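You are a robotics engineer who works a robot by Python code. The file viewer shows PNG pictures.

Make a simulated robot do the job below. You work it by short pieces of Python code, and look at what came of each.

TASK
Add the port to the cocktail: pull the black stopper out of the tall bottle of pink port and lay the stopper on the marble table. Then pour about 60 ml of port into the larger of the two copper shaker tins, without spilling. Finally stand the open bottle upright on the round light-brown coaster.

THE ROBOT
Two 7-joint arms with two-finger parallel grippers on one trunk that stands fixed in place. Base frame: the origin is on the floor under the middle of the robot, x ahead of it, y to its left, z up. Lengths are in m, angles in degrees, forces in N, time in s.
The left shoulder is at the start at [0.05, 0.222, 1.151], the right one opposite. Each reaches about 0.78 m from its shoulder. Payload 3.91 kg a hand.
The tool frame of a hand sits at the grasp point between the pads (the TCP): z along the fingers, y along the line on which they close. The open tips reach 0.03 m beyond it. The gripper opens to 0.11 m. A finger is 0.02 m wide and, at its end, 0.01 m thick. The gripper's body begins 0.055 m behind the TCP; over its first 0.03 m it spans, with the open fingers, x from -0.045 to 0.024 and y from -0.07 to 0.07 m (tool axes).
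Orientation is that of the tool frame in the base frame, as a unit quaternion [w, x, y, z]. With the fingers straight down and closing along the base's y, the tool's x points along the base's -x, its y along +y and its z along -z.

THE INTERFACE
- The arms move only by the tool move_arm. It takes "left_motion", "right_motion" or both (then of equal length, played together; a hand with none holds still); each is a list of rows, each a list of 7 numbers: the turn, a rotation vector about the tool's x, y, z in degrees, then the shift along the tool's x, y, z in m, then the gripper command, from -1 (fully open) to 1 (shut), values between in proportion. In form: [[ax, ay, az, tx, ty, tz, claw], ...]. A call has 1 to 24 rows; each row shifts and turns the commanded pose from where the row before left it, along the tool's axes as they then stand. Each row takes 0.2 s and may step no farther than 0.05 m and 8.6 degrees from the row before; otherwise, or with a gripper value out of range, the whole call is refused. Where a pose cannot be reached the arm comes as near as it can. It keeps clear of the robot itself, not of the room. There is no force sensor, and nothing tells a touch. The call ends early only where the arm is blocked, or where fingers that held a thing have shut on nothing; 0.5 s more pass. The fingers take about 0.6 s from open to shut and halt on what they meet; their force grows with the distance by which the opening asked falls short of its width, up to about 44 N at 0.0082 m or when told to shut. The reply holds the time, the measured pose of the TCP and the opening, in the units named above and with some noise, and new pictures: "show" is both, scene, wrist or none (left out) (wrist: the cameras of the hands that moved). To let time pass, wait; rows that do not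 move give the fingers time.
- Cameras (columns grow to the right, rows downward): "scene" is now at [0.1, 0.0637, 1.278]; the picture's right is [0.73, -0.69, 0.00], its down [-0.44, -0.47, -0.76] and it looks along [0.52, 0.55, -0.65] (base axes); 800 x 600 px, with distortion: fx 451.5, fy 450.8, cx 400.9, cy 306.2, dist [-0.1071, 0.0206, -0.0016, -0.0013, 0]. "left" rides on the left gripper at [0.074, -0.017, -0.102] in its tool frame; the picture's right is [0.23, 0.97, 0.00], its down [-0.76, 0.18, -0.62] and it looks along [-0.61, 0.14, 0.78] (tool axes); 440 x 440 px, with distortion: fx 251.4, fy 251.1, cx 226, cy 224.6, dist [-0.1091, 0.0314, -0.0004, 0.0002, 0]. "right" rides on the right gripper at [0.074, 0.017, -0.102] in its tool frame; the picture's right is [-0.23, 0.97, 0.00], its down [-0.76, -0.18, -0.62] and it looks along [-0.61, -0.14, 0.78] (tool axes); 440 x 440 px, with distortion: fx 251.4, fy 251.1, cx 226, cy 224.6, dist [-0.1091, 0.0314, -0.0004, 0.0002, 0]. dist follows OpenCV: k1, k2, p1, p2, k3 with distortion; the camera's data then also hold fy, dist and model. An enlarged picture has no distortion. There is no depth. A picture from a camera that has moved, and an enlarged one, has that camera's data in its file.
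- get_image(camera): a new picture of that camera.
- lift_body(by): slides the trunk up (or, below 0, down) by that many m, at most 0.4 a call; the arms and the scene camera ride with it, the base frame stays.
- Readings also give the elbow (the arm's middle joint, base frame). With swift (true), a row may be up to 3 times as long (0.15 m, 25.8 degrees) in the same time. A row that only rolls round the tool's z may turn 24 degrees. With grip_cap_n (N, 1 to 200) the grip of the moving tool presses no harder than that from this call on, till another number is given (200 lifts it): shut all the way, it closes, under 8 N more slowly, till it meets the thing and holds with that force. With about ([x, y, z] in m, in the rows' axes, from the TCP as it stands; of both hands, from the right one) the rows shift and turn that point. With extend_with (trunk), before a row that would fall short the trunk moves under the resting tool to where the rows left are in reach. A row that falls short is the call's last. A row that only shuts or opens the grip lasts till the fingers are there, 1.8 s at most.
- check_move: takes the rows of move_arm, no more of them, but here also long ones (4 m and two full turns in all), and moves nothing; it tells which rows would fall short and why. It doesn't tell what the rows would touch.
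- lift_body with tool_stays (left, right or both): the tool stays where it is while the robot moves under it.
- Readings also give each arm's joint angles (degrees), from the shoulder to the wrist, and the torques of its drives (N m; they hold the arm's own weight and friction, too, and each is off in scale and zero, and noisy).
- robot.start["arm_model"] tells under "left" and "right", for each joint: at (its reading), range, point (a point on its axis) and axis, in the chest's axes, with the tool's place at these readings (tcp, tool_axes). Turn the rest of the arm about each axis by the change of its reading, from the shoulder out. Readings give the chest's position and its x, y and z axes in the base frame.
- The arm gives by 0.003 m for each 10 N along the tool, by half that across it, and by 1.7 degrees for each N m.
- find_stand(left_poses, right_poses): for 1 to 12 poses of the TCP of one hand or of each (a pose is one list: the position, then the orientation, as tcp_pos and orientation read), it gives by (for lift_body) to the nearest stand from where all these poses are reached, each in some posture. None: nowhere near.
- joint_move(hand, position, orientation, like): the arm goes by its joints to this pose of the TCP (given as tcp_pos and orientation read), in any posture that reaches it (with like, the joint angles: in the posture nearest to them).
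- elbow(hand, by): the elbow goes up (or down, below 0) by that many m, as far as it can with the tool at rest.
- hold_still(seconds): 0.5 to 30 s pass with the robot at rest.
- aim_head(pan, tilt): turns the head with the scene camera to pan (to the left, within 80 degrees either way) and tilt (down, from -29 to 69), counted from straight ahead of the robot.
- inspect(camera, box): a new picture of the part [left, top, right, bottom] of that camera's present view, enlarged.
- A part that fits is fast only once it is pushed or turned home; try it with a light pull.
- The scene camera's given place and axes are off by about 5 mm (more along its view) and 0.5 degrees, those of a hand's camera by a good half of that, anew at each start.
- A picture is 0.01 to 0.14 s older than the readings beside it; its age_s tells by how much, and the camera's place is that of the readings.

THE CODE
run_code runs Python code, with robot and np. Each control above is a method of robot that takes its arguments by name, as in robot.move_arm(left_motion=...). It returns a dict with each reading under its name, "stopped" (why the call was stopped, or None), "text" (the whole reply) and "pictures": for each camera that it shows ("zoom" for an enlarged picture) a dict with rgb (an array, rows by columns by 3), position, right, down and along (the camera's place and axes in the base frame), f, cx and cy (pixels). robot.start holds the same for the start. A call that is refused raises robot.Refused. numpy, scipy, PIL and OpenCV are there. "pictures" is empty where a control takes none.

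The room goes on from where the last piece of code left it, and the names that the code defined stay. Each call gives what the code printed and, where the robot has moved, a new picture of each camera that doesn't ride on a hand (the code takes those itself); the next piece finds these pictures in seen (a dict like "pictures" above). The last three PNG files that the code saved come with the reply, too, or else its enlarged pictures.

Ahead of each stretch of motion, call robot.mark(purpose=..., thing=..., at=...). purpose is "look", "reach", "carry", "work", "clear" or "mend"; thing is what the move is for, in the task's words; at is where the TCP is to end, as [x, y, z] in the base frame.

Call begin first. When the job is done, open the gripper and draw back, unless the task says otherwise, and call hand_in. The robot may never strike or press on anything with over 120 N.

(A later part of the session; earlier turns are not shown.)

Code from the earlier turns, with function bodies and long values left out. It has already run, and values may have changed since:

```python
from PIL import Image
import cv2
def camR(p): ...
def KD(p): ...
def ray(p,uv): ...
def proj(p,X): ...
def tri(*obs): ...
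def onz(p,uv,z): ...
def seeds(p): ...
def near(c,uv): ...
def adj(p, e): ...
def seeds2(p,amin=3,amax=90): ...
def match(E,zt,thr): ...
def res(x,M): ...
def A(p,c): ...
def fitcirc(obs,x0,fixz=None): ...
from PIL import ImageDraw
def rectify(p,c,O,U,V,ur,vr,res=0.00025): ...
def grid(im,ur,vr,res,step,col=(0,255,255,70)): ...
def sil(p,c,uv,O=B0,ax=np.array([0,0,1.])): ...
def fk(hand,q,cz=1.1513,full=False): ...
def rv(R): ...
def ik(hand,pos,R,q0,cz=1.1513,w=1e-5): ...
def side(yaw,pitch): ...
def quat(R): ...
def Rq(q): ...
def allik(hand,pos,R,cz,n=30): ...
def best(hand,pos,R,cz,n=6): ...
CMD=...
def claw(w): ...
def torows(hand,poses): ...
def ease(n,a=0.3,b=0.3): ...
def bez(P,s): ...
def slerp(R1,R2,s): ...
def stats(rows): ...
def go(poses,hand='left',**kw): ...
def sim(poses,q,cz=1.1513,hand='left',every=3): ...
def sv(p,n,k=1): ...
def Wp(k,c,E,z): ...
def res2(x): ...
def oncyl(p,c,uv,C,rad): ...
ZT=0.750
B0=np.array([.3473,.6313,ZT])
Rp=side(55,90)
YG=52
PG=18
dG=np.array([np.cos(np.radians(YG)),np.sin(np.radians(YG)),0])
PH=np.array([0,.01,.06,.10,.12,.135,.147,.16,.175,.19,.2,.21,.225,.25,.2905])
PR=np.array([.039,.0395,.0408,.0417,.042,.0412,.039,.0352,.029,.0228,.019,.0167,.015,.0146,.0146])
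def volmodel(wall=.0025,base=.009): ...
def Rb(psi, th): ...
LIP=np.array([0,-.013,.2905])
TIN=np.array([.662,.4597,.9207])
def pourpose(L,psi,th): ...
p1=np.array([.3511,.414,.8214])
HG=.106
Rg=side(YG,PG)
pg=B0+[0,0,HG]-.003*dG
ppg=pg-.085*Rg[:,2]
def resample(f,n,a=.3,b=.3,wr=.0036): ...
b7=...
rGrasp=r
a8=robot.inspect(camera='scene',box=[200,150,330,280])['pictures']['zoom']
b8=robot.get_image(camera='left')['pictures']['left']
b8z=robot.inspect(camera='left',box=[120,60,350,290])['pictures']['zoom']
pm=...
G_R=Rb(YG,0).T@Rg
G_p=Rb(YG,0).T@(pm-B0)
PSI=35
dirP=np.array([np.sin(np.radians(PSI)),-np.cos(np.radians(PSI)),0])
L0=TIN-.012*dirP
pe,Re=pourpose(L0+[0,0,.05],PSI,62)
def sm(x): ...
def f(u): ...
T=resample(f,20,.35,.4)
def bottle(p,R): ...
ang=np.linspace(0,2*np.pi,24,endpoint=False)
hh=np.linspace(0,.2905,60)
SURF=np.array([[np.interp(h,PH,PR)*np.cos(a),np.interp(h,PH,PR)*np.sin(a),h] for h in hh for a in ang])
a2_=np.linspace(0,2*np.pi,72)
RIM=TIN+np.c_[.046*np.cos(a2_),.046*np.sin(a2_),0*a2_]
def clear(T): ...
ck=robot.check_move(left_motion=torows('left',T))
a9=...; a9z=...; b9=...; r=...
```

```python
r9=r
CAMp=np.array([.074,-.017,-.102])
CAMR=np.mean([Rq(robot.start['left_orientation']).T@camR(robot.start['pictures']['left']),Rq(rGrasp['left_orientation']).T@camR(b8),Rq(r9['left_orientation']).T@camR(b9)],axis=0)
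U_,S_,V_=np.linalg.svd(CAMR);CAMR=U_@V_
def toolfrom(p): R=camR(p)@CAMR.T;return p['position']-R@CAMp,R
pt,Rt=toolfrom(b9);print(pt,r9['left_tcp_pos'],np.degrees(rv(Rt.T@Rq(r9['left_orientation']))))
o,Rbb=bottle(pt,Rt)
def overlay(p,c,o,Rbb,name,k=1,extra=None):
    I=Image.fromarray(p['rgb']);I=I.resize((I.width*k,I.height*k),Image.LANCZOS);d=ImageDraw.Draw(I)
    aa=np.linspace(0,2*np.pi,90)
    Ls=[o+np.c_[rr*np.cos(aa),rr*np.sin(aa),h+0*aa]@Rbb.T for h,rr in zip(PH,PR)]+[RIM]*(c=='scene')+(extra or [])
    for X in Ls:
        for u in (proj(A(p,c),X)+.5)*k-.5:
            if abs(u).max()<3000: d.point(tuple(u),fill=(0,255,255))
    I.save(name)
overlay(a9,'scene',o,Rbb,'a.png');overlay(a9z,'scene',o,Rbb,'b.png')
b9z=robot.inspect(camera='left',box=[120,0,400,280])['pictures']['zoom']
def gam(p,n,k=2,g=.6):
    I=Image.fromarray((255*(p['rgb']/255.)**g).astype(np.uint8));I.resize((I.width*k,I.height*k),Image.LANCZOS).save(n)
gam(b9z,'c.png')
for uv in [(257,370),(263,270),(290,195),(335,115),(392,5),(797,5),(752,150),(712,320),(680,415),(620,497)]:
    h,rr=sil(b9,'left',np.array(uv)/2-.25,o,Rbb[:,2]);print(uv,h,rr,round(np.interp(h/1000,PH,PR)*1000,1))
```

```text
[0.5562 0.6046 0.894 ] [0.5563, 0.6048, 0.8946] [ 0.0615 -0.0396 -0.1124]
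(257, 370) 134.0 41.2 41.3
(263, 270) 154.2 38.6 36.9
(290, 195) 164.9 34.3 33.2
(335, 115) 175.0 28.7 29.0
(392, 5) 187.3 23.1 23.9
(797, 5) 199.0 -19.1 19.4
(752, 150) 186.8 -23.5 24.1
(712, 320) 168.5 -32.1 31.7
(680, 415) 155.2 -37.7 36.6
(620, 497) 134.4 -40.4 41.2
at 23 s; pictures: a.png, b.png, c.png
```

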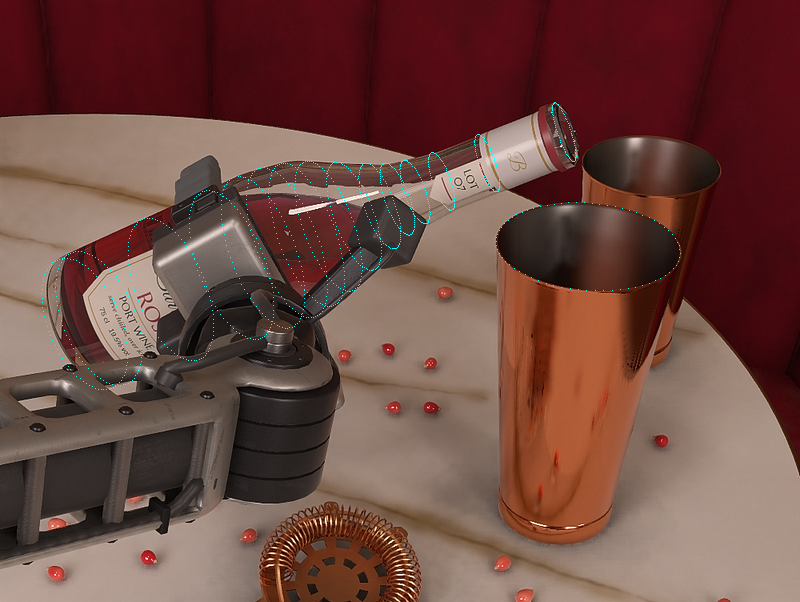

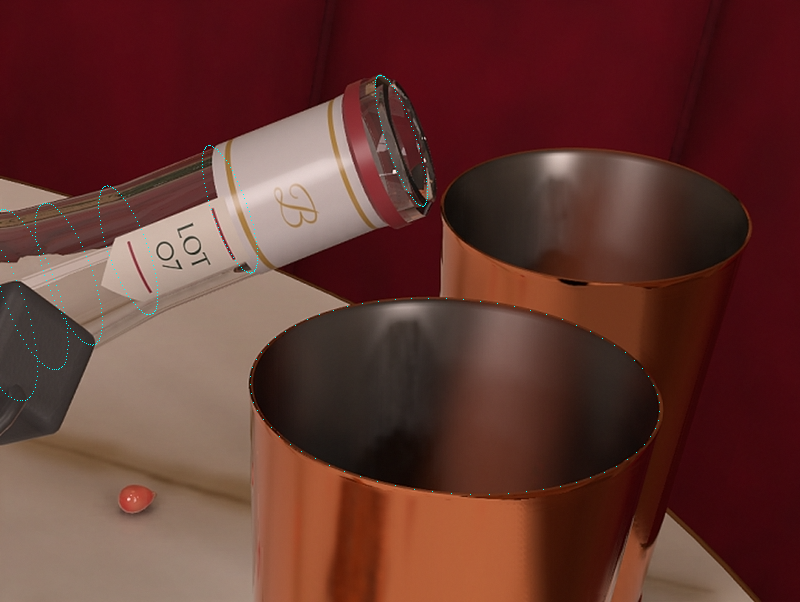

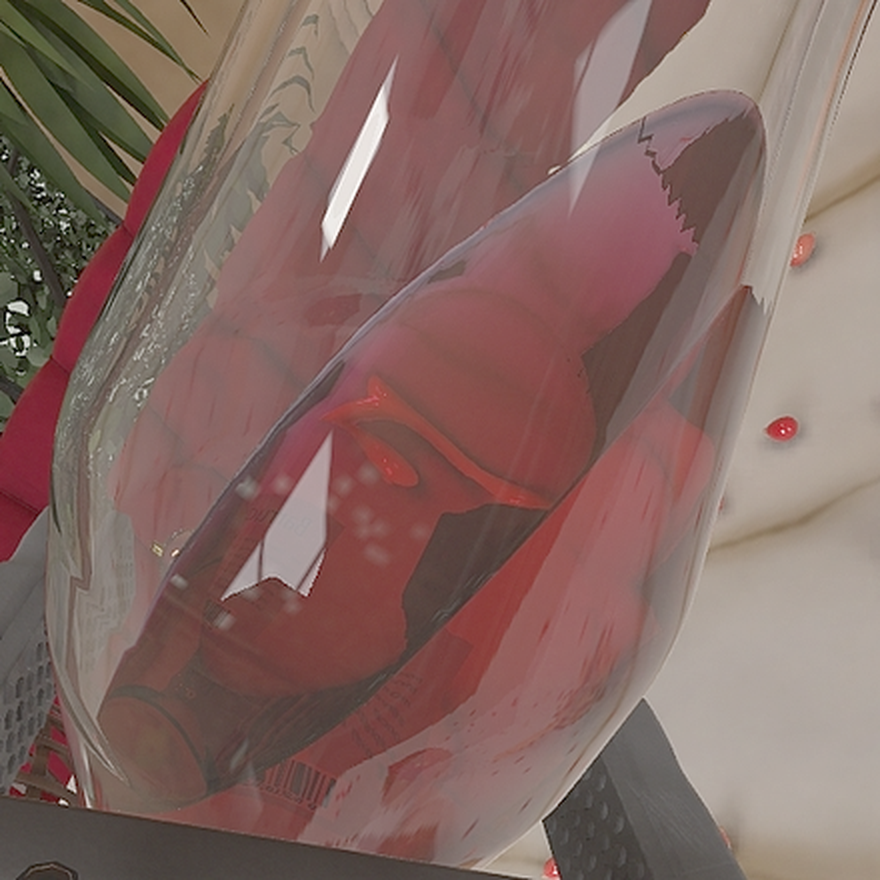

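```python
from scipy.interpolate import PchipInterpolator
PH=np.array([0,.024,.068,.09,.117,.127,.137,.147,.155,.165,.175,.187,.199,.208,.222,.25,.2905])
PR=np.array([.0392,.040,.0413,.0418,.0422,.0419,.0411,.0396,.0377,.034,.029,.0235,.0192,.017,.0153,.0146,.0146])
PF=PchipInterpolator(PH,PR);dPF=PF.derivative()
WALL=.0023
def march(o,v,off,inside,t0=0.):
    t=np.arange(t0,.8,.0002);X=o+t[:,None]*v
    g=np.hypot(X[:,0],X[:,1])-(PF(np.clip(X[:,2],0,.29))-off)
    idx=np.nonzero(g>0 if inside else g<0)[0]
    if not len(idx) or idx[0]==0: return None,None
    i=idx[0];tt=t[i-1]+(t[i]-t[i-1])*g[i-1]/(g[i-1]-g[i]);X=o+tt*v
    n=np.r_[X[:2]/np.hypot(*X[:2]),-dPF(X[2])];return X,n/np.linalg.norm(n)
def refr(v,n,eta):
    c=-v@n;k=1-eta**2*(1-c*c)
    return eta*v+(eta*c-np.sqrt(max(k,0)))*n
def edgept(p,c,uv,o,Rbb,far,wall=None):
    wall=wall or WALL
    ro,v=ray(A(p,c),uv);ro=Rbb.T@(ro-o);v=Rbb.T@v
    X,n=march(ro,v,0,False);v=refr(v,n,1/1.5)
    X,n=march(X,v,wall,False)
    if far:
        v=refr(v,n,1.5);X,n=march(X,v,wall,True,.001)
    return X
def gauge(p,nearp,farp,k=2,wall=None,show=True,pose=None,c='left'):
    o,Rbb=pose or bottle(*toolfrom(p));th=np.degrees(np.arccos(Rbb[2,2]));vol,hold=volmodel(wall or WALL);out=[]
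    for L,far in ((nearp,False),(farp,True)):
        if not len(L): continue
        X=np.array([edgept(p,c,(np.array(uv)+.5)/k-.5,o,Rbb,far,wall) for uv in L]);lv=X@Rbb[2]
        out.append(vol(th,lv.mean())[0])
        if show: print('far ' if far else 'near','th',round(th,2),'h',(X[:,2]*1000).round(0),'lev',(lv*1000).round(2),'V',round(out[-1],1),'lip level',round(1000*(.2905*Rbb[2,2]-(.0146-WALL)*np.sin(np.radians(th))),2))
    return out
n8=[(200,585),(310,645),(440,690),(570,703),(680,688)];f8=[(110,280),(200,200),(350,160),(520,180),(660,260),(770,400)]
n9=[(300,750),(400,655),(480,585),(555,507),(610,440),(680,370)];f9=[(170,572),(260,442),(370,318),(480,225),(600,140),(690,95)]
for w in (.0015,.0023,.003):
    print(w);gauge(b8z,n8,f8,wall=w);gauge(b9z,n9,f9,wall=w)
vol,hold=volmodel(WALL)
for th in np.arange(76,85,1.): print(th,round(hold(th)[0],1))
```

```text
0.0015
near th 0.07 h [147. 148. 148. 148. 148.] lev [147.45 148.09 148.06 148.14 148.03] V 685.7 lip level 290.48
far  th 0.07 h [142. 144. 145. 146. 145. 144.] lev [142.02 143.49 145.01 146.36 145.44 143.69] V 669.2 lip level 290.48
near th 61.92 h [147. 159. 166. 172. 177. 181.] lev [75.32 76.42 75.78 75.32 75.42 74.34] V 686.7 lip level 125.88
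far  th 61.92 h [ 96. 123. 149. 167. 181. 188.] lev [72.71 73.48 73.76 73.57 73.94 73.7 ] V 672.9 lip level 125.88
0.0023
near th 0.07 h [147. 148. 147. 148. 147.] lev [146.86 147.5  147.47 147.54 147.41] V 655.3 lip level 290.48
far  th 0.07 h [145. 145. 146. 147. 146. 145.] lev [145.21 144.82 145.72 146.87 146.06 144.9 ] V 648.2 lip level 290.48
near th 61.92 h [146. 159. 166. 172. 176. 181.] lev [74.92 76.06 75.44 75.01 75.12 74.07] V 657.7 lip level 125.88
far  th 61.92 h [ 98. 124. 150. 168. 182. 189.] lev [73.63 73.99 74.19 73.96 74.23 74.05] V 650.1 lip level 125.88
0.003
near th 0.07 h [146. 147. 147. 147. 147.] lev [146.33 146.99 146.95 147.02 146.87] V 630.2 lip level 290.48
far  th 0.07 h [149. 146. 146. 147. 147. 146.] lev [148.61 146.02 146.35 147.32 146.6  145.99] V 630.2 lip level 290.48
near th 61.92 h [145. 159. 165. 171. 176. 180.] lev [74.57 75.75 75.15 74.73 74.86 73.84] V 632.9 lip level 125.88
far  th 61.92 h [ 99. 125. 150. 168. 182. 189.] lev [74.47 74.43 74.56 74.3  74.49 74.37] V 630.4 lip level 125.88
76.0 773.0
77.0 755.4
78.0 733.9
79.0 707.7
80.0 675.9
81.0 638.1
82.0 596.8
83.0 553.0
84.0 507.5
at 23 s; pictures: none, as the robot has not moved
```

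```python
WALL=.003;vol,hold=volmodel(WALL)
for th in np.arange(79,84,.5): print(th,round(hold(th)[0],1),end='; ')
La=L0+[0,0,.05];Lb=TIN-.003*dirP+[.001,.001,.024]
T=[pourpose(La+(Lb-La)*s,PSI,62+(80.2-62)*s)+(1,) for s in ease(14,.3,.7)]
print();clear(T[2::3]+T[-1:])
robot.mark(purpose='work',thing='pour port into the larger copper shaker tin',at=list(map(float,T[-1][0])))
TH=80.2
r=go(T)
def look():
    bz=robot.inspect(camera='left',box=[120,0,400,280]);az=robot.inspect(camera='scene',box=[410,160,530,250])
    print(bz.get('t'),az.get('t'))
    bz=bz['pictures']['zoom'];az=az['pictures']['zoom']
    o,Rbb=bottle(*toolfrom(bz));print('tilt',np.degrees(np.arccos(Rbb[2,2])),'lip',o+Rbb@LIP-TIN)
    sv(az,'a.png');gam(bz,'c.png');return az,bz
a10,b10=look()
```

```text
79.0 690.3; 79.5 676.4; 80.0 661.0; 80.5 644.0; 81.0 625.6; 81.5 606.2; 82.0 585.9; 82.5 565.1; 83.0 543.6; 83.5 521.7; 
[0.556 0.608 0.901] tilt 65.1 low 0.07 rim 0.025 lip [-0.006  0.009  0.046]
[0.555 0.611 0.911] tilt 71.1 low 0.089 rim 0.021 lip [-0.004  0.007  0.037]
[0.555 0.612 0.92 ] tilt 76.3 low 0.106 rim 0.018 lip [-0.002  0.005  0.03 ]
[0.555 0.612 0.925] tilt 79.6 low 0.117 rim 0.015 lip [-0.001  0.004  0.025]
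[0.555 0.612 0.926] tilt 80.2 low 0.12 rim 0.015 lip [-0.001  0.003  0.024]
14 rows; max deg 2.03 max step 0.0035
stopped None t 26.2 pos [0.5547, 0.611, 0.925] err mm [-0.2 -0.8 -1.3] rot err [-0.25  0.06 -0.33] open 0.0828
q [34.7, 56.7, -45.7, 69.5, -29.3, -57.4, -155.4] tau [16.83, 11.9, 7.64, 3.64, -2.57, -0.85, 0.11] elbow [0.1608, 0.465, 1.0154] chest [0.0008, 0.0006, 1.1495]
None None
tilt 79.98109172107335 lip [-0.0021  0.0038  0.0221]
at 27 s; pictures: scene, a.png, c.png
```

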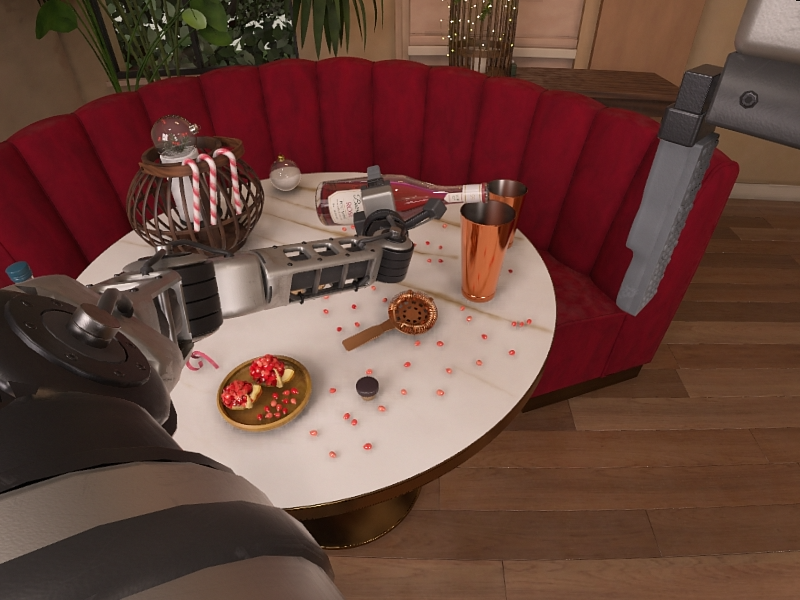

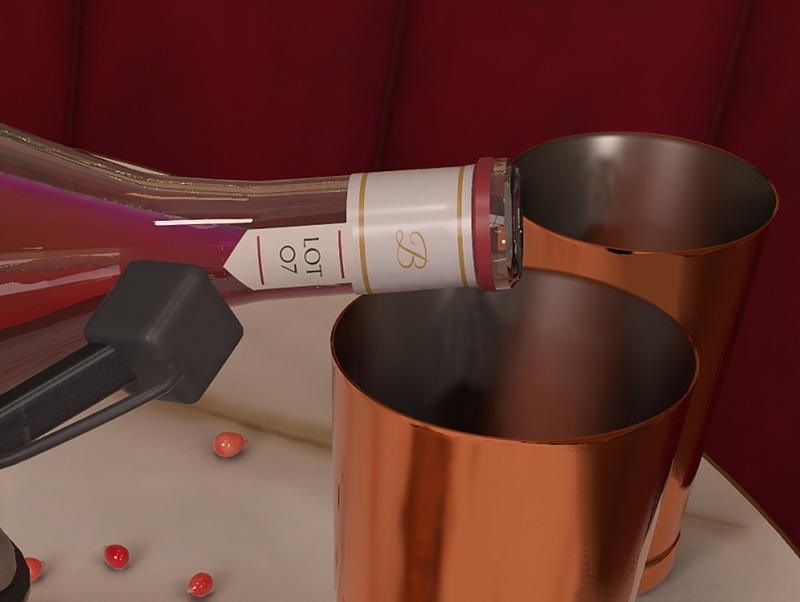

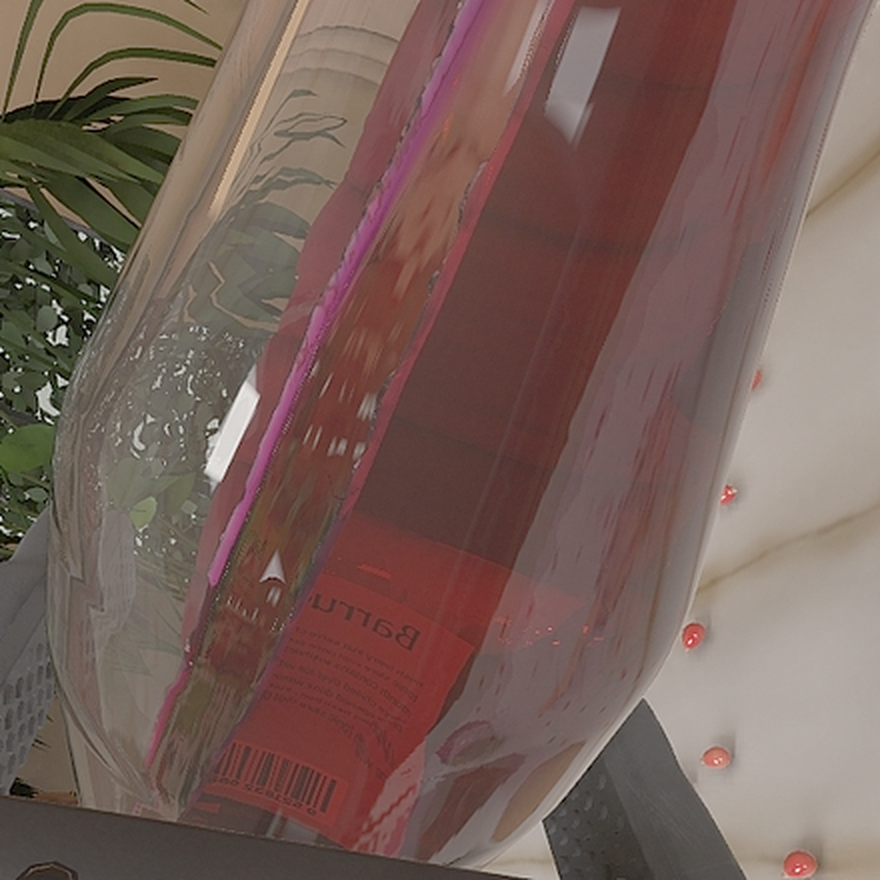

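```python
n10=[(470,22),(430,105),(385,200),(340,290),(300,385),(265,470),(222,582),(190,675)]
gauge(b10,n10,[])
n10o=[(458,15),(416,100),(372,195),(318,305),(284,385),(255,462),(211,575)]
gauge(b10,n10o,[])
BOX=[165,70,265,200]
b10z=robot.inspect(camera='left',box=BOX)['pictures']['zoom'];gam(b10z,'c.png')
a10z=robot.inspect(camera='scene',box=[305,160,425,250])['pictures']['zoom'];gam(a10z,'a.png',1,.8)
print(np.degrees(np.arccos(bottle(*toolfrom(b10z))[1][2,2])),np.degrees(np.arccos(bottle(0,Rq(r['left_orientation']))[1][2,2])))
```

```text
near th 79.98 h [194. 190. 185. 180. 174. 168. 158. 148.] lev [41.49 41.84 42.29 42.95 43.29 43.61 43.7  43.27] V 702.3 lip level 39.12
near th 79.98 h [194. 190. 185. 178. 173. 168. 158.] lev [42.17 42.63 43.08 43.91 44.28 44.45 44.67] V 710.3 lip level 39.12
79.94881535219119 79.81346529937888
at 27 s; pictures: c.png, a.png
```

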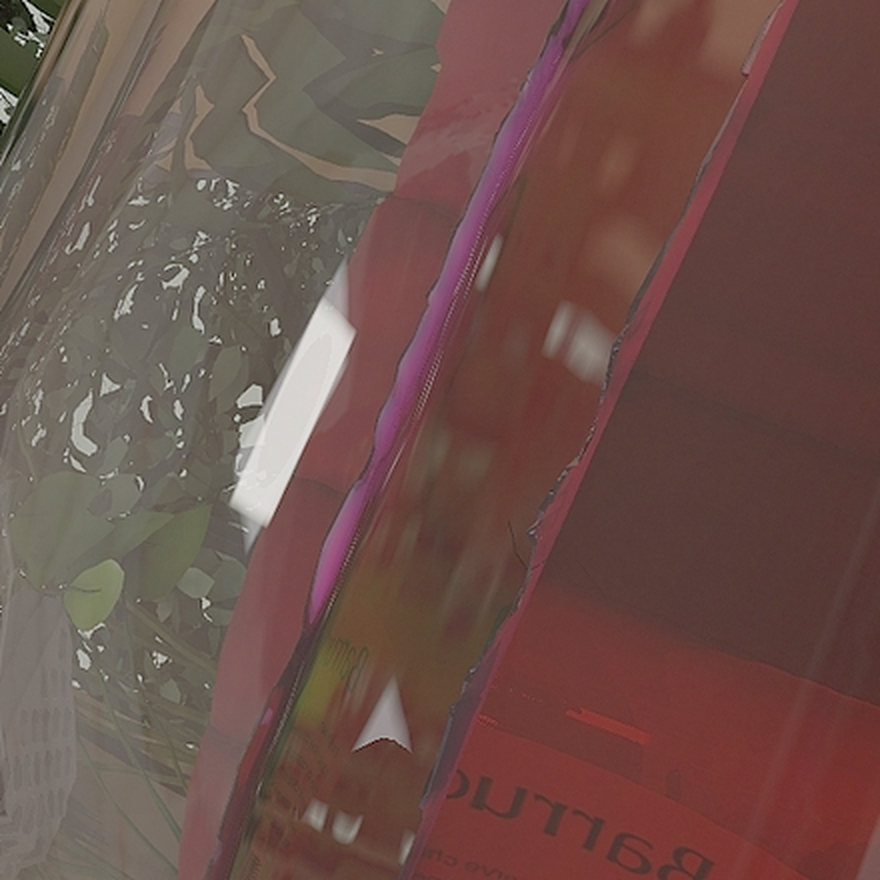

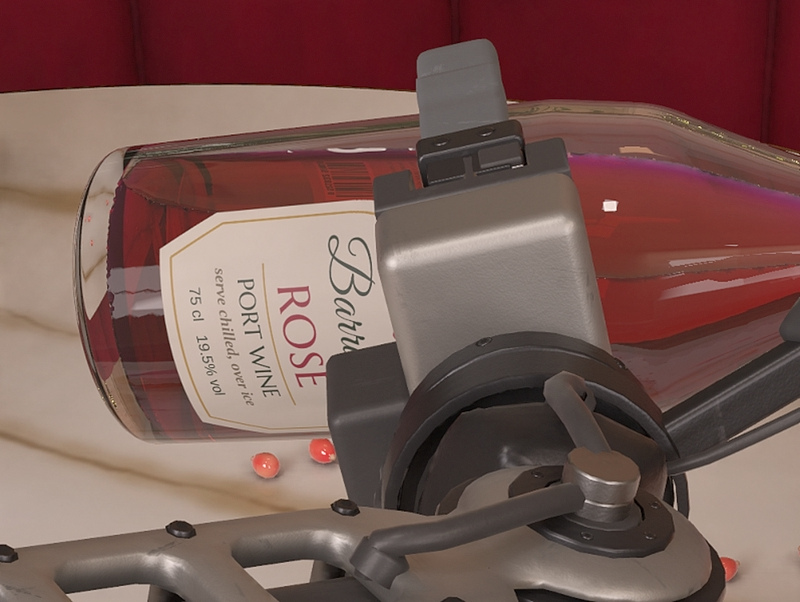

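```python
gauge(b10,[(560,10),(510,140),(465,250),(415,370),(360,500),(300,625),(235,740)],n10o)
gauge(b10z,[(790,10),(730,145),(650,330),(580,485),(520,625),(450,780)],[(565,5),(495,140),(435,280),(378,430),(325,550),(270,700),(215,850)])
gauge(b10z,[(775,10),(700,185),(612,365),(570,470),(500,640),(425,795)],[])
o,Rbb=bottle(*toolfrom(b10))
gauge(a10z,[(610,279),(690,274),(770,268)],[(600,154),(680,165),(760,185)],k=1,pose=(o,Rbb),c='scene')
```

```text
near th 79.98 h [196. 190. 184. 178. 169. 158. 143.] lev [37.56 37.12 36.89 36.74 36.68 36.94 37.39] V 636.9 lip level 39.12
far  th 79.98 h [187. 179. 168. 151. 137. 120.  92.] lev [38.25 38.51 38.46 39.06 39.11 39.05 39.65] V 658.7 lip level 39.12
near th 79.95 h [184. 181. 176. 171. 166. 161.] lev [37.52 37.56 37.58 37.71 37.74 37.78] V 643.4 lip level 39.28
far  th 79.95 h [160. 150. 140. 125. 112.  96.  77.] lev [37.62 38.19 38.18 37.88 38.67 38.4  38.6 ] V 650.2 lip level 39.28
near th 79.95 h [184. 180. 174. 171. 166. 160.] lev [37.89 37.89 38.21 38.17 38.14 38.34] V 648.9 lip level 39.28
near th 79.98 h [149. 167. 186.] lev [37.35 37.64 37.06] V 640.6 lip level 39.12
far  th 79.98 h [131. 152. 176.] lev [37.99 37.59 38.23] V 647.7 lip level 39.12
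at 27 s; pictures: none, as the robot has not moved
```

```python
T=[pourpose(Lb,PSI,TH+1.9*s)+(1,) for s in ease(6,.4,.5)];TH+=1.9
r=go(T)
S1=[]
for i in range(2):
    az=robot.inspect(camera='scene',box=[410,160,530,250]);bz=robot.inspect(camera='left',box=BOX)
    S1.append((az['pictures']['zoom'],bz['pictures']['zoom']))
    print(np.degrees(np.arccos(bottle(*toolfrom(S1[-1][1]))[1][2,2])))
Image.fromarray(np.vstack([s[0]['rgb'][100:520] for s in S1])).save('a.png');gam(S1[0][1],'b.png');gam(S1[1][1],'c.png')
```

```text
6 rows; max deg 0.47 max step 0.0015
stopped None t 28.4 pos [0.5529, 0.6115, 0.9324] err mm [-1.7 -0.7  0. ] rot err [-0.02  0.18  0.03] open 0.0828
q [34.9, 57.7, -46.0, 71.0, -28.9, -58.2, -157.7] tau [15.98, 12.66, 7.7, 3.43, -2.57, -0.97, 0.14] elbow [0.1583, 0.4652, 1.0185] chest [0.0008, 0.0006, 1.1495]
82.16133951209031
82.15917803188752
at 29 s; pictures: scene, a.png, b.png, c.png
```

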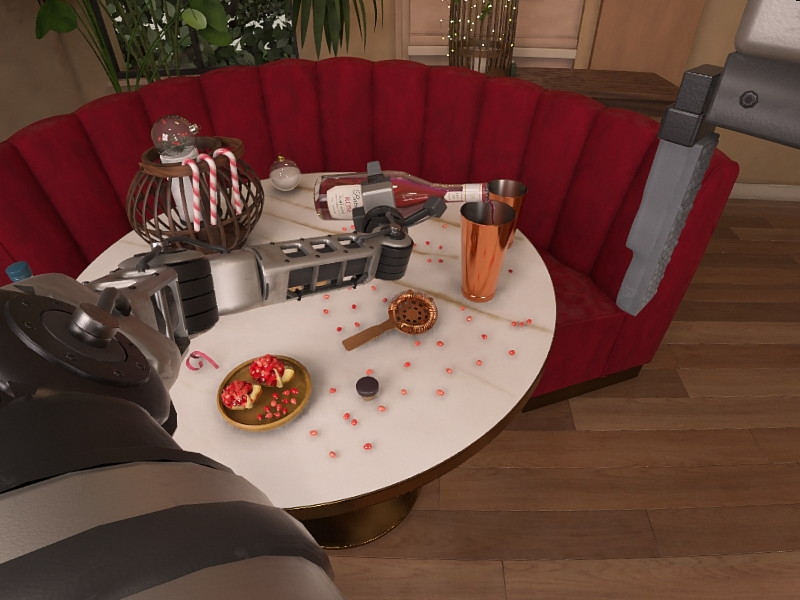

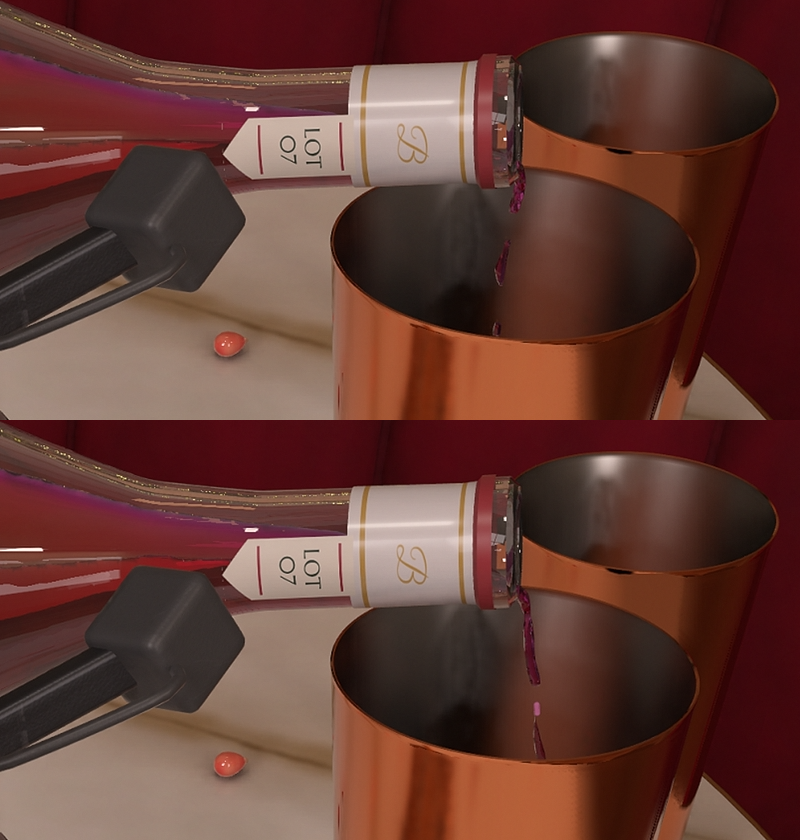

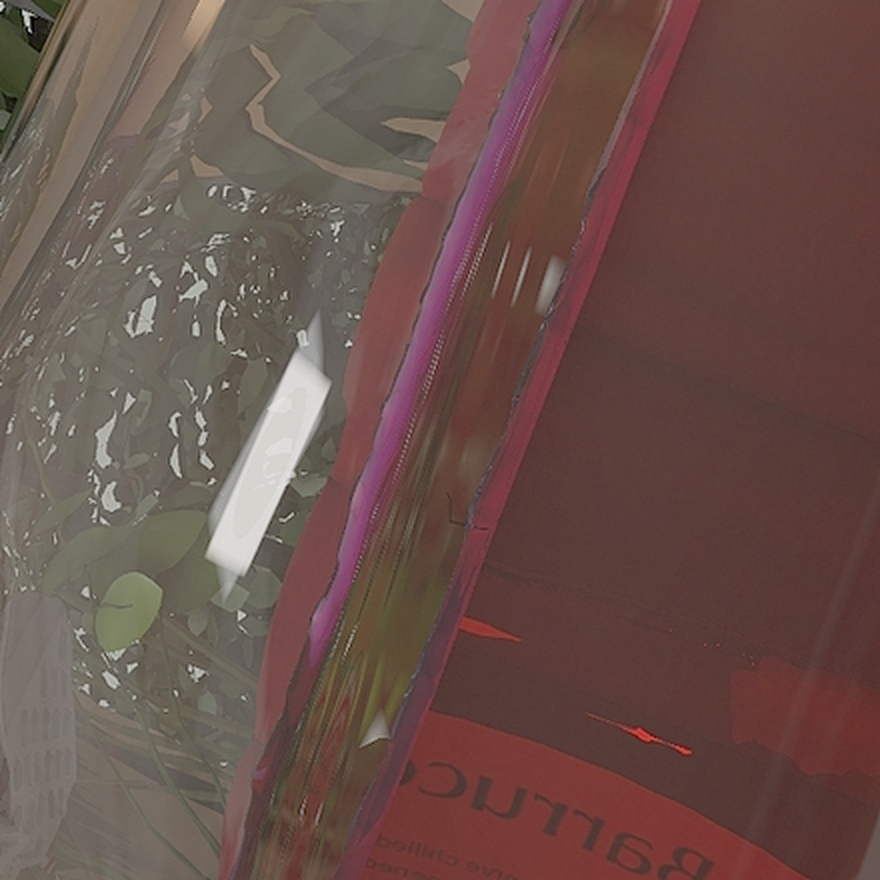

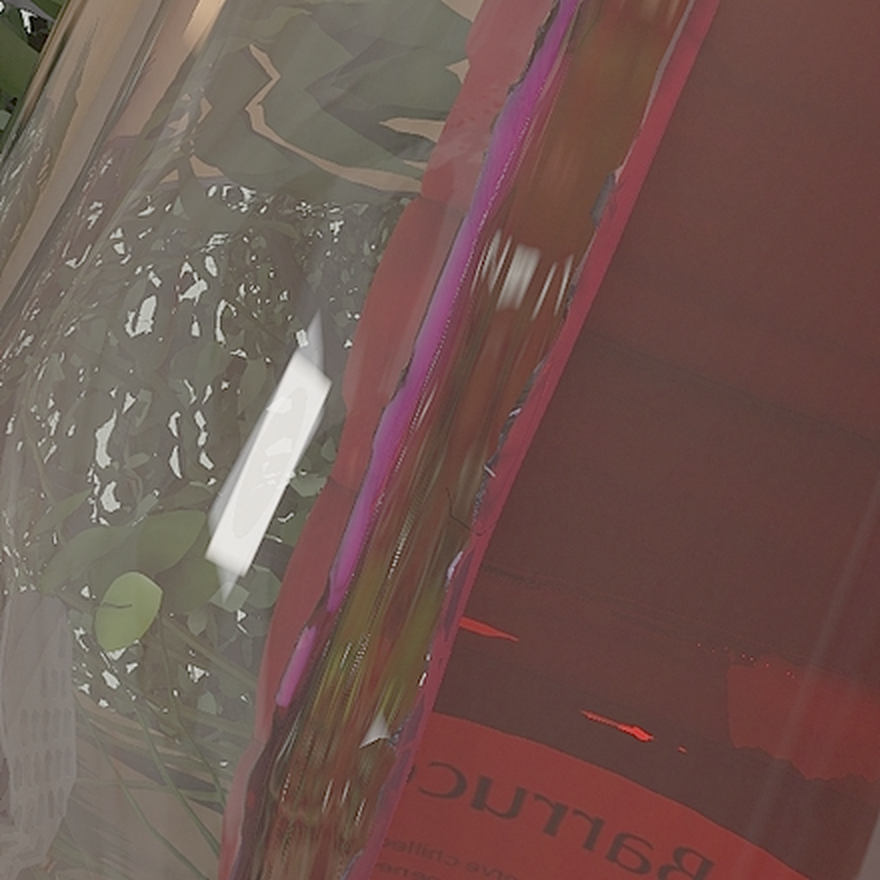

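```python
def autoedge(p):
    im=p['rgb'].astype(np.float32);g=cv2.GaussianBlur(im[...,0]-im[...,1],(0,0),1.3)
    d=-(cv2.Sobel(g,cv2.CV_32F,1,0)*.92+cv2.Sobel(g,cv2.CV_32F,0,1)*.4)/8
    P=[]
    for y in range(20,261,20):
        v=d[y];k=[i for i in range(150,436) if v[i]>1.8 and v[i]>=v[i-1] and v[i]>v[i+1]]
        if k:
            i=k[-1];P.append((i+.5*(v[i-1]-v[i+1])/(v[i-1]-2*v[i]+v[i+1]),y))
    return P
def autov(p,show=True):
    o,Rbb=bottle(*toolfrom(p));th=np.degrees(np.arccos(Rbb[2,2]))
    lv=np.array([edgept(p,'left',uv,o,Rbb,False) for uv in autoedge(p)])@Rbb[2];m=np.median(lv)
    V=vol(th,m)[0];head=1000*(m-(.2905*Rbb[2,2]-.0116*np.sin(np.radians(th))))
    if show: print('th',round(th,2),'lev',(lv*1000).round(1),'V',round(V,1),'head',round(head,2))
    return V
bz=robot.inspect(camera='left',box=BOX)['pictures']['zoom']
az=robot.inspect(camera='scene',box=[410,160,530,250])['pictures']['zoom']
for p in (b10z,S1[0][1],S1[1][1],bz): autov(p)
sv(az,'a.png');gam(bz,'c.png')
```

```text
th 79.95 lev [37.4 37.4 37.5 37.5 37.5 37.5 37.6 37.6 37.7 37.7 37.7 37.7 37.8] V 642.4 head -1.71
th 82.16 lev [32.9 32.9 33.  33.  33.  33.  33.1 33.1 33.1 33.2 33.2 33.3 33.3] V 646.1 head 4.93
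th 82.16 lev [32.5 32.5 32.6 32.6 32.7 32.7 32.8 32.9 33.  33.1 33.2 33.3 33.3] V 642.8 head 4.66
th 82.14 lev [31.5 31.5 31.5 31.5 31.5 31.5 31.5 31.5 31.5 31.5 31.6 31.6 31.7] V 624.9 head 3.27
at 32 s; pictures: a.png, c.png
```

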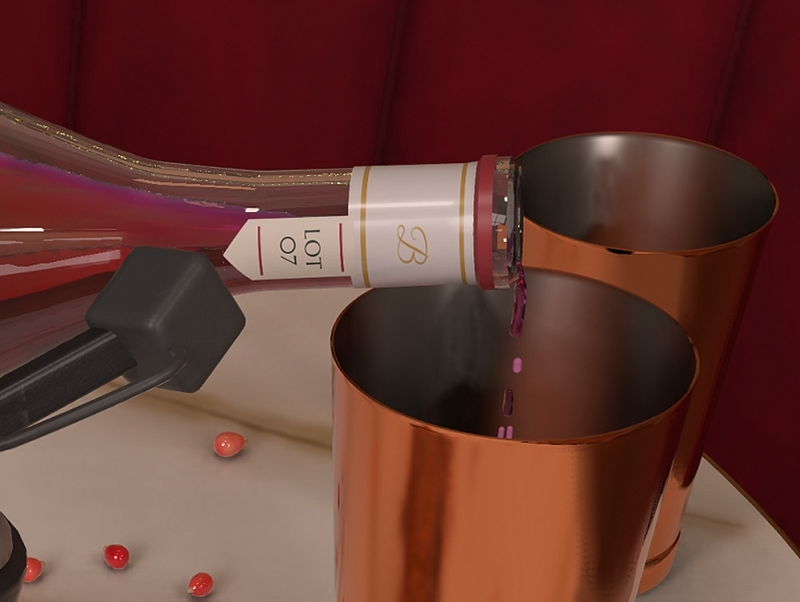

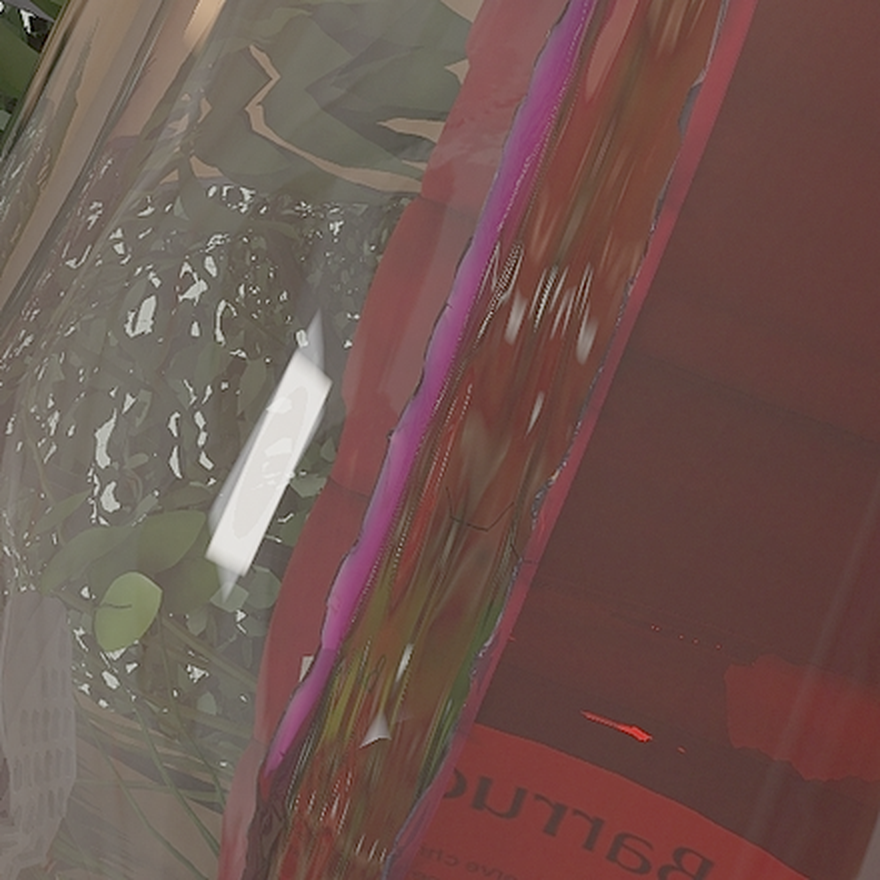

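```python
BOX2=[175,70,275,200];VB=645.5;hist=[]
def rd():
    p=robot.inspect(camera='left',box=BOX2)['pictures']['zoom'];V=autov(p);hist.append((V,p));return VB-V
try:
    out=rd()
    if out<48:
        d=.65 if out<38 else .4
        T=[pourpose(Lb,PSI,TH+d*s)+(1,) for s in ease(4,.4,.5)];TH+=d
        r=go(T);t0=r['t'];t=t0
        for i in range(30):
            out=rd();print('   t',t,'out',round(out,1))
            if out>=57.3 or t-t0>10: break
            if out<54.5: t=robot.hold_still(seconds=.5)['t']
finally:
    T=[pourpose(Lb+[0,0,.003*s],PSI,TH+(79.5-TH)*s)+(1,) for s in ease(5,.25,.6)];TH=79.5
    r=go(T)
print('out',rd(),rd())
az=robot.inspect(camera='scene',box=[400,160,560,320])['pictures']['zoom']
sv(az,'a.png');gam(hist[-1][1],'c.png')
```

```text
th 82.14 lev [31.  31.  31.  31.  31.  31.1 31.1 31.1 31.1 31.1 31.1 31.2 31.2] V 618.9 head 2.81
4 rows; max deg 0.23 max step 0.0007
stopped None t 36.3 pos [0.5524, 0.6103, 0.9338] err mm [-2.1 -2.  -0.7] rot err [0.06 0.1  0.1 ] open 0.0828
q [34.9, 57.8, -46.2, 71.1, -29.2, -58.5, -158.2] tau [16.64, 12.74, 8.02, 3.97, -2.42, -0.99, 0.04] elbow [0.1583, 0.4652, 1.0185] chest [0.0007, 0.0006, 1.1495]
th 82.96 lev [29.1 29.2 29.2 29.3 29.3 29.3 29.4 29.3 29.3 29.3 29.3 29.3 29.4] V 619.2 head 5.24
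   t 36.3 out 26.3
th 82.94 lev [28.8 28.8 28.9 28.9 28.9 29.  28.9 29.  29.  29.  29.  29.  29.1] V 613.4 head 4.76
   t 37.1 out 32.1
th 82.94 lev [28.7 28.7 28.7 28.7 28.7 28.7 28.7 28.7 28.7 28.7 28.8 28.8 28.9] V 609.8 head 4.5
   t 37.8 out 35.7
th 82.94 lev [28.1 28.  28.  28.  28.  28.  28.1 28.2 28.2 28.3 28.3 28.4 28.5] V 601.5 head 3.89
   t 38.5 out 44.0
th 82.94 lev [27.8 27.8 27.8 27.9 27.9 27.9 27.9 27.9 27.9 28.  28.  28.1 28.2] V 599.0 head 3.71
   t 39.3 out 46.5
th 82.93 lev [27.8 27.8 27.8 27.7 27.8 27.7 27.8 27.8 27.8 27.9 27.9 28.  28. ] V 597.1 head 3.57
   t 40.1 out 48.4
th 82.94 lev [27.9 28.  28.  28.1 28.1 28.  28.1 28.1 28.2 28.3 28.3 28.4 28.5] V 601.1 head 3.86
   t 40.8 out 44.4
th 82.93 lev [27.4 27.4 27.4 27.4 27.5 27.5 27.9 27.6 27.7 27.7 27.8 27.9 28. ] V 594.5 head 3.38
   t 41.5 out 51.0
th 82.93 lev [27.7 27.7 27.7 27.7 27.7 27.7 27.7 27.6 27.6 27.5 27.5 27.5 27.5] V 595.5 head 3.46
   t 42.3 out 50.0
th 82.93 lev [27.2 27.2 27.2 27.2 27.2 27.2 27.2 27.2 27.2 27.2 27.1 27.1 27.1] V 588.5 head 2.96
   t 43.0 out 57.0
th 82.93 lev [27.3 27.3 27.3 27.4 27.4 27.5 27.4 27.6 27.6 27.7 27.7 27.7 27.7] V 592.9 head 3.27
   t 43.0 out 52.6
th 82.93 lev [26.9 26.8 26.9 26.9 27.  27.  27.  27.  27.  26.9 27.2 27.  27. ] V 585.3 head 2.73
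   t 43.9 out 60.2
5 rows; max deg 0.92 max step 0.0021
stopped None t 45.5 pos [0.5545, 0.6089, 0.9273] err mm [-0.5 -2.7  0.2] rot err [-0.07  0.24  0.16] open 0.0828
q [34.5, 57.0, -45.5, 70.3, -28.9, -57.7, -155.5] tau [15.84, 11.77, 7.57, 3.55, -2.49, -0.84, 0.06] elbow [0.1589, 0.4647, 1.0139] chest [0.0008, 0.0006, 1.1495]
th 79.68 lev [40.8 34.3 33.9 34.  34.  34.1 34.2 34.3 34.3 34.4 34.4 34.4 34.5] V 594.8 head -6.37
th 79.69 lev [40.9 42.4 33.4 33.5 33.4 33.4 33.4 33.5 33.6 33.5 33.6 33.6 33.7] V 585.9 head -7.05
out 50.69084020766877 59.616745020707526
at 46 s; pictures: scene, a.png, c.png
```

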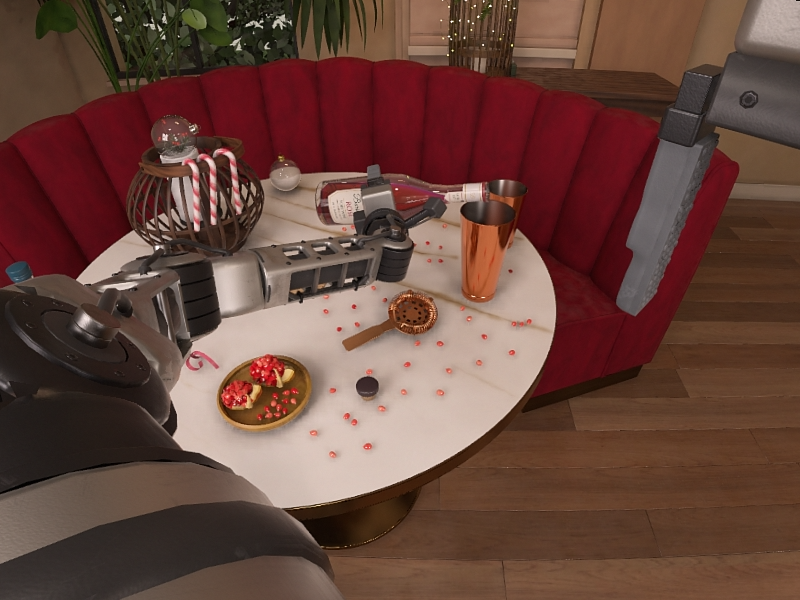

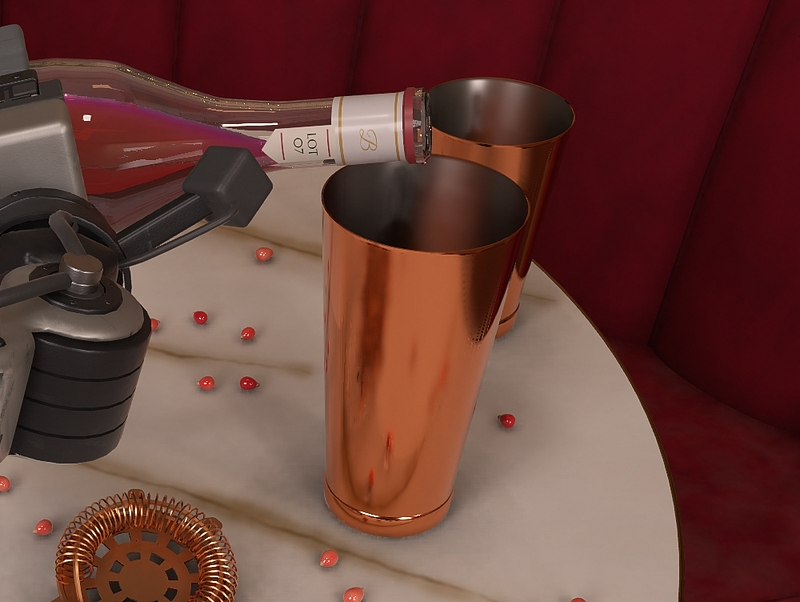

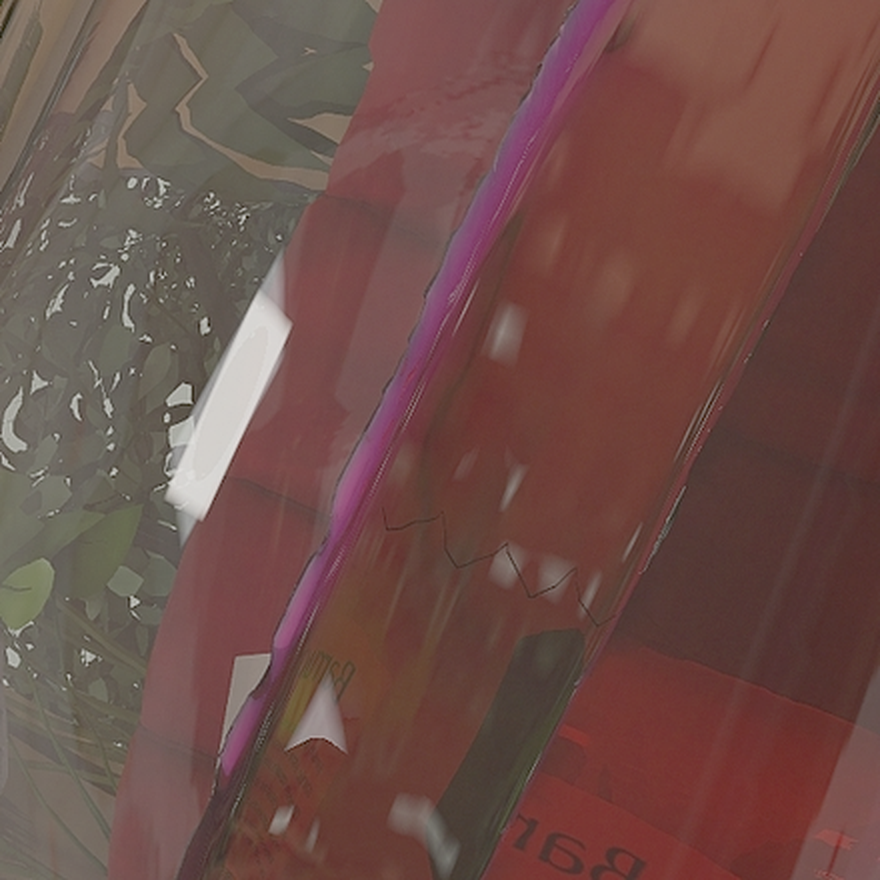

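```python
R11=[robot.inspect(camera='left',box=[185,70,285,200])['pictures']['zoom'] for i in range(4)]
for p in R11: autov(p)
b11=robot.inspect(camera='left',box=[120,0,400,280])['pictures']['zoom']
a11z=robot.inspect(camera='scene',box=[305,160,425,250])['pictures']['zoom'];gam(a11z,'a.png',1,.8)
gam(b11,'b.png');gam(R11[-1],'c.png')
```

```text
th 79.69 lev [33.5 33.5 33.5 33.5 33.5 33.4 33.5 33.5 33.6 33.6 33.6 33.6 33.7] V 585.7 head -7.06
th 79.69 lev [33.5 33.5 33.5 33.5 33.4 33.4 33.5 33.5 33.6 33.6 33.6 33.6 33.7] V 585.6 head -7.06
th 79.69 lev [33.5 33.5 33.5 33.5 33.5 33.4 33.5 33.5 33.6 33.6 33.6 33.6 33.7] V 585.6 head -7.06
th 79.69 lev [33.5 33.5 33.5 33.5 33.4 33.4 33.5 33.5 33.6 33.6 33.6 33.6 33.7] V 585.6 head -7.06
at 46 s; pictures: a.png, b.png, c.png
```

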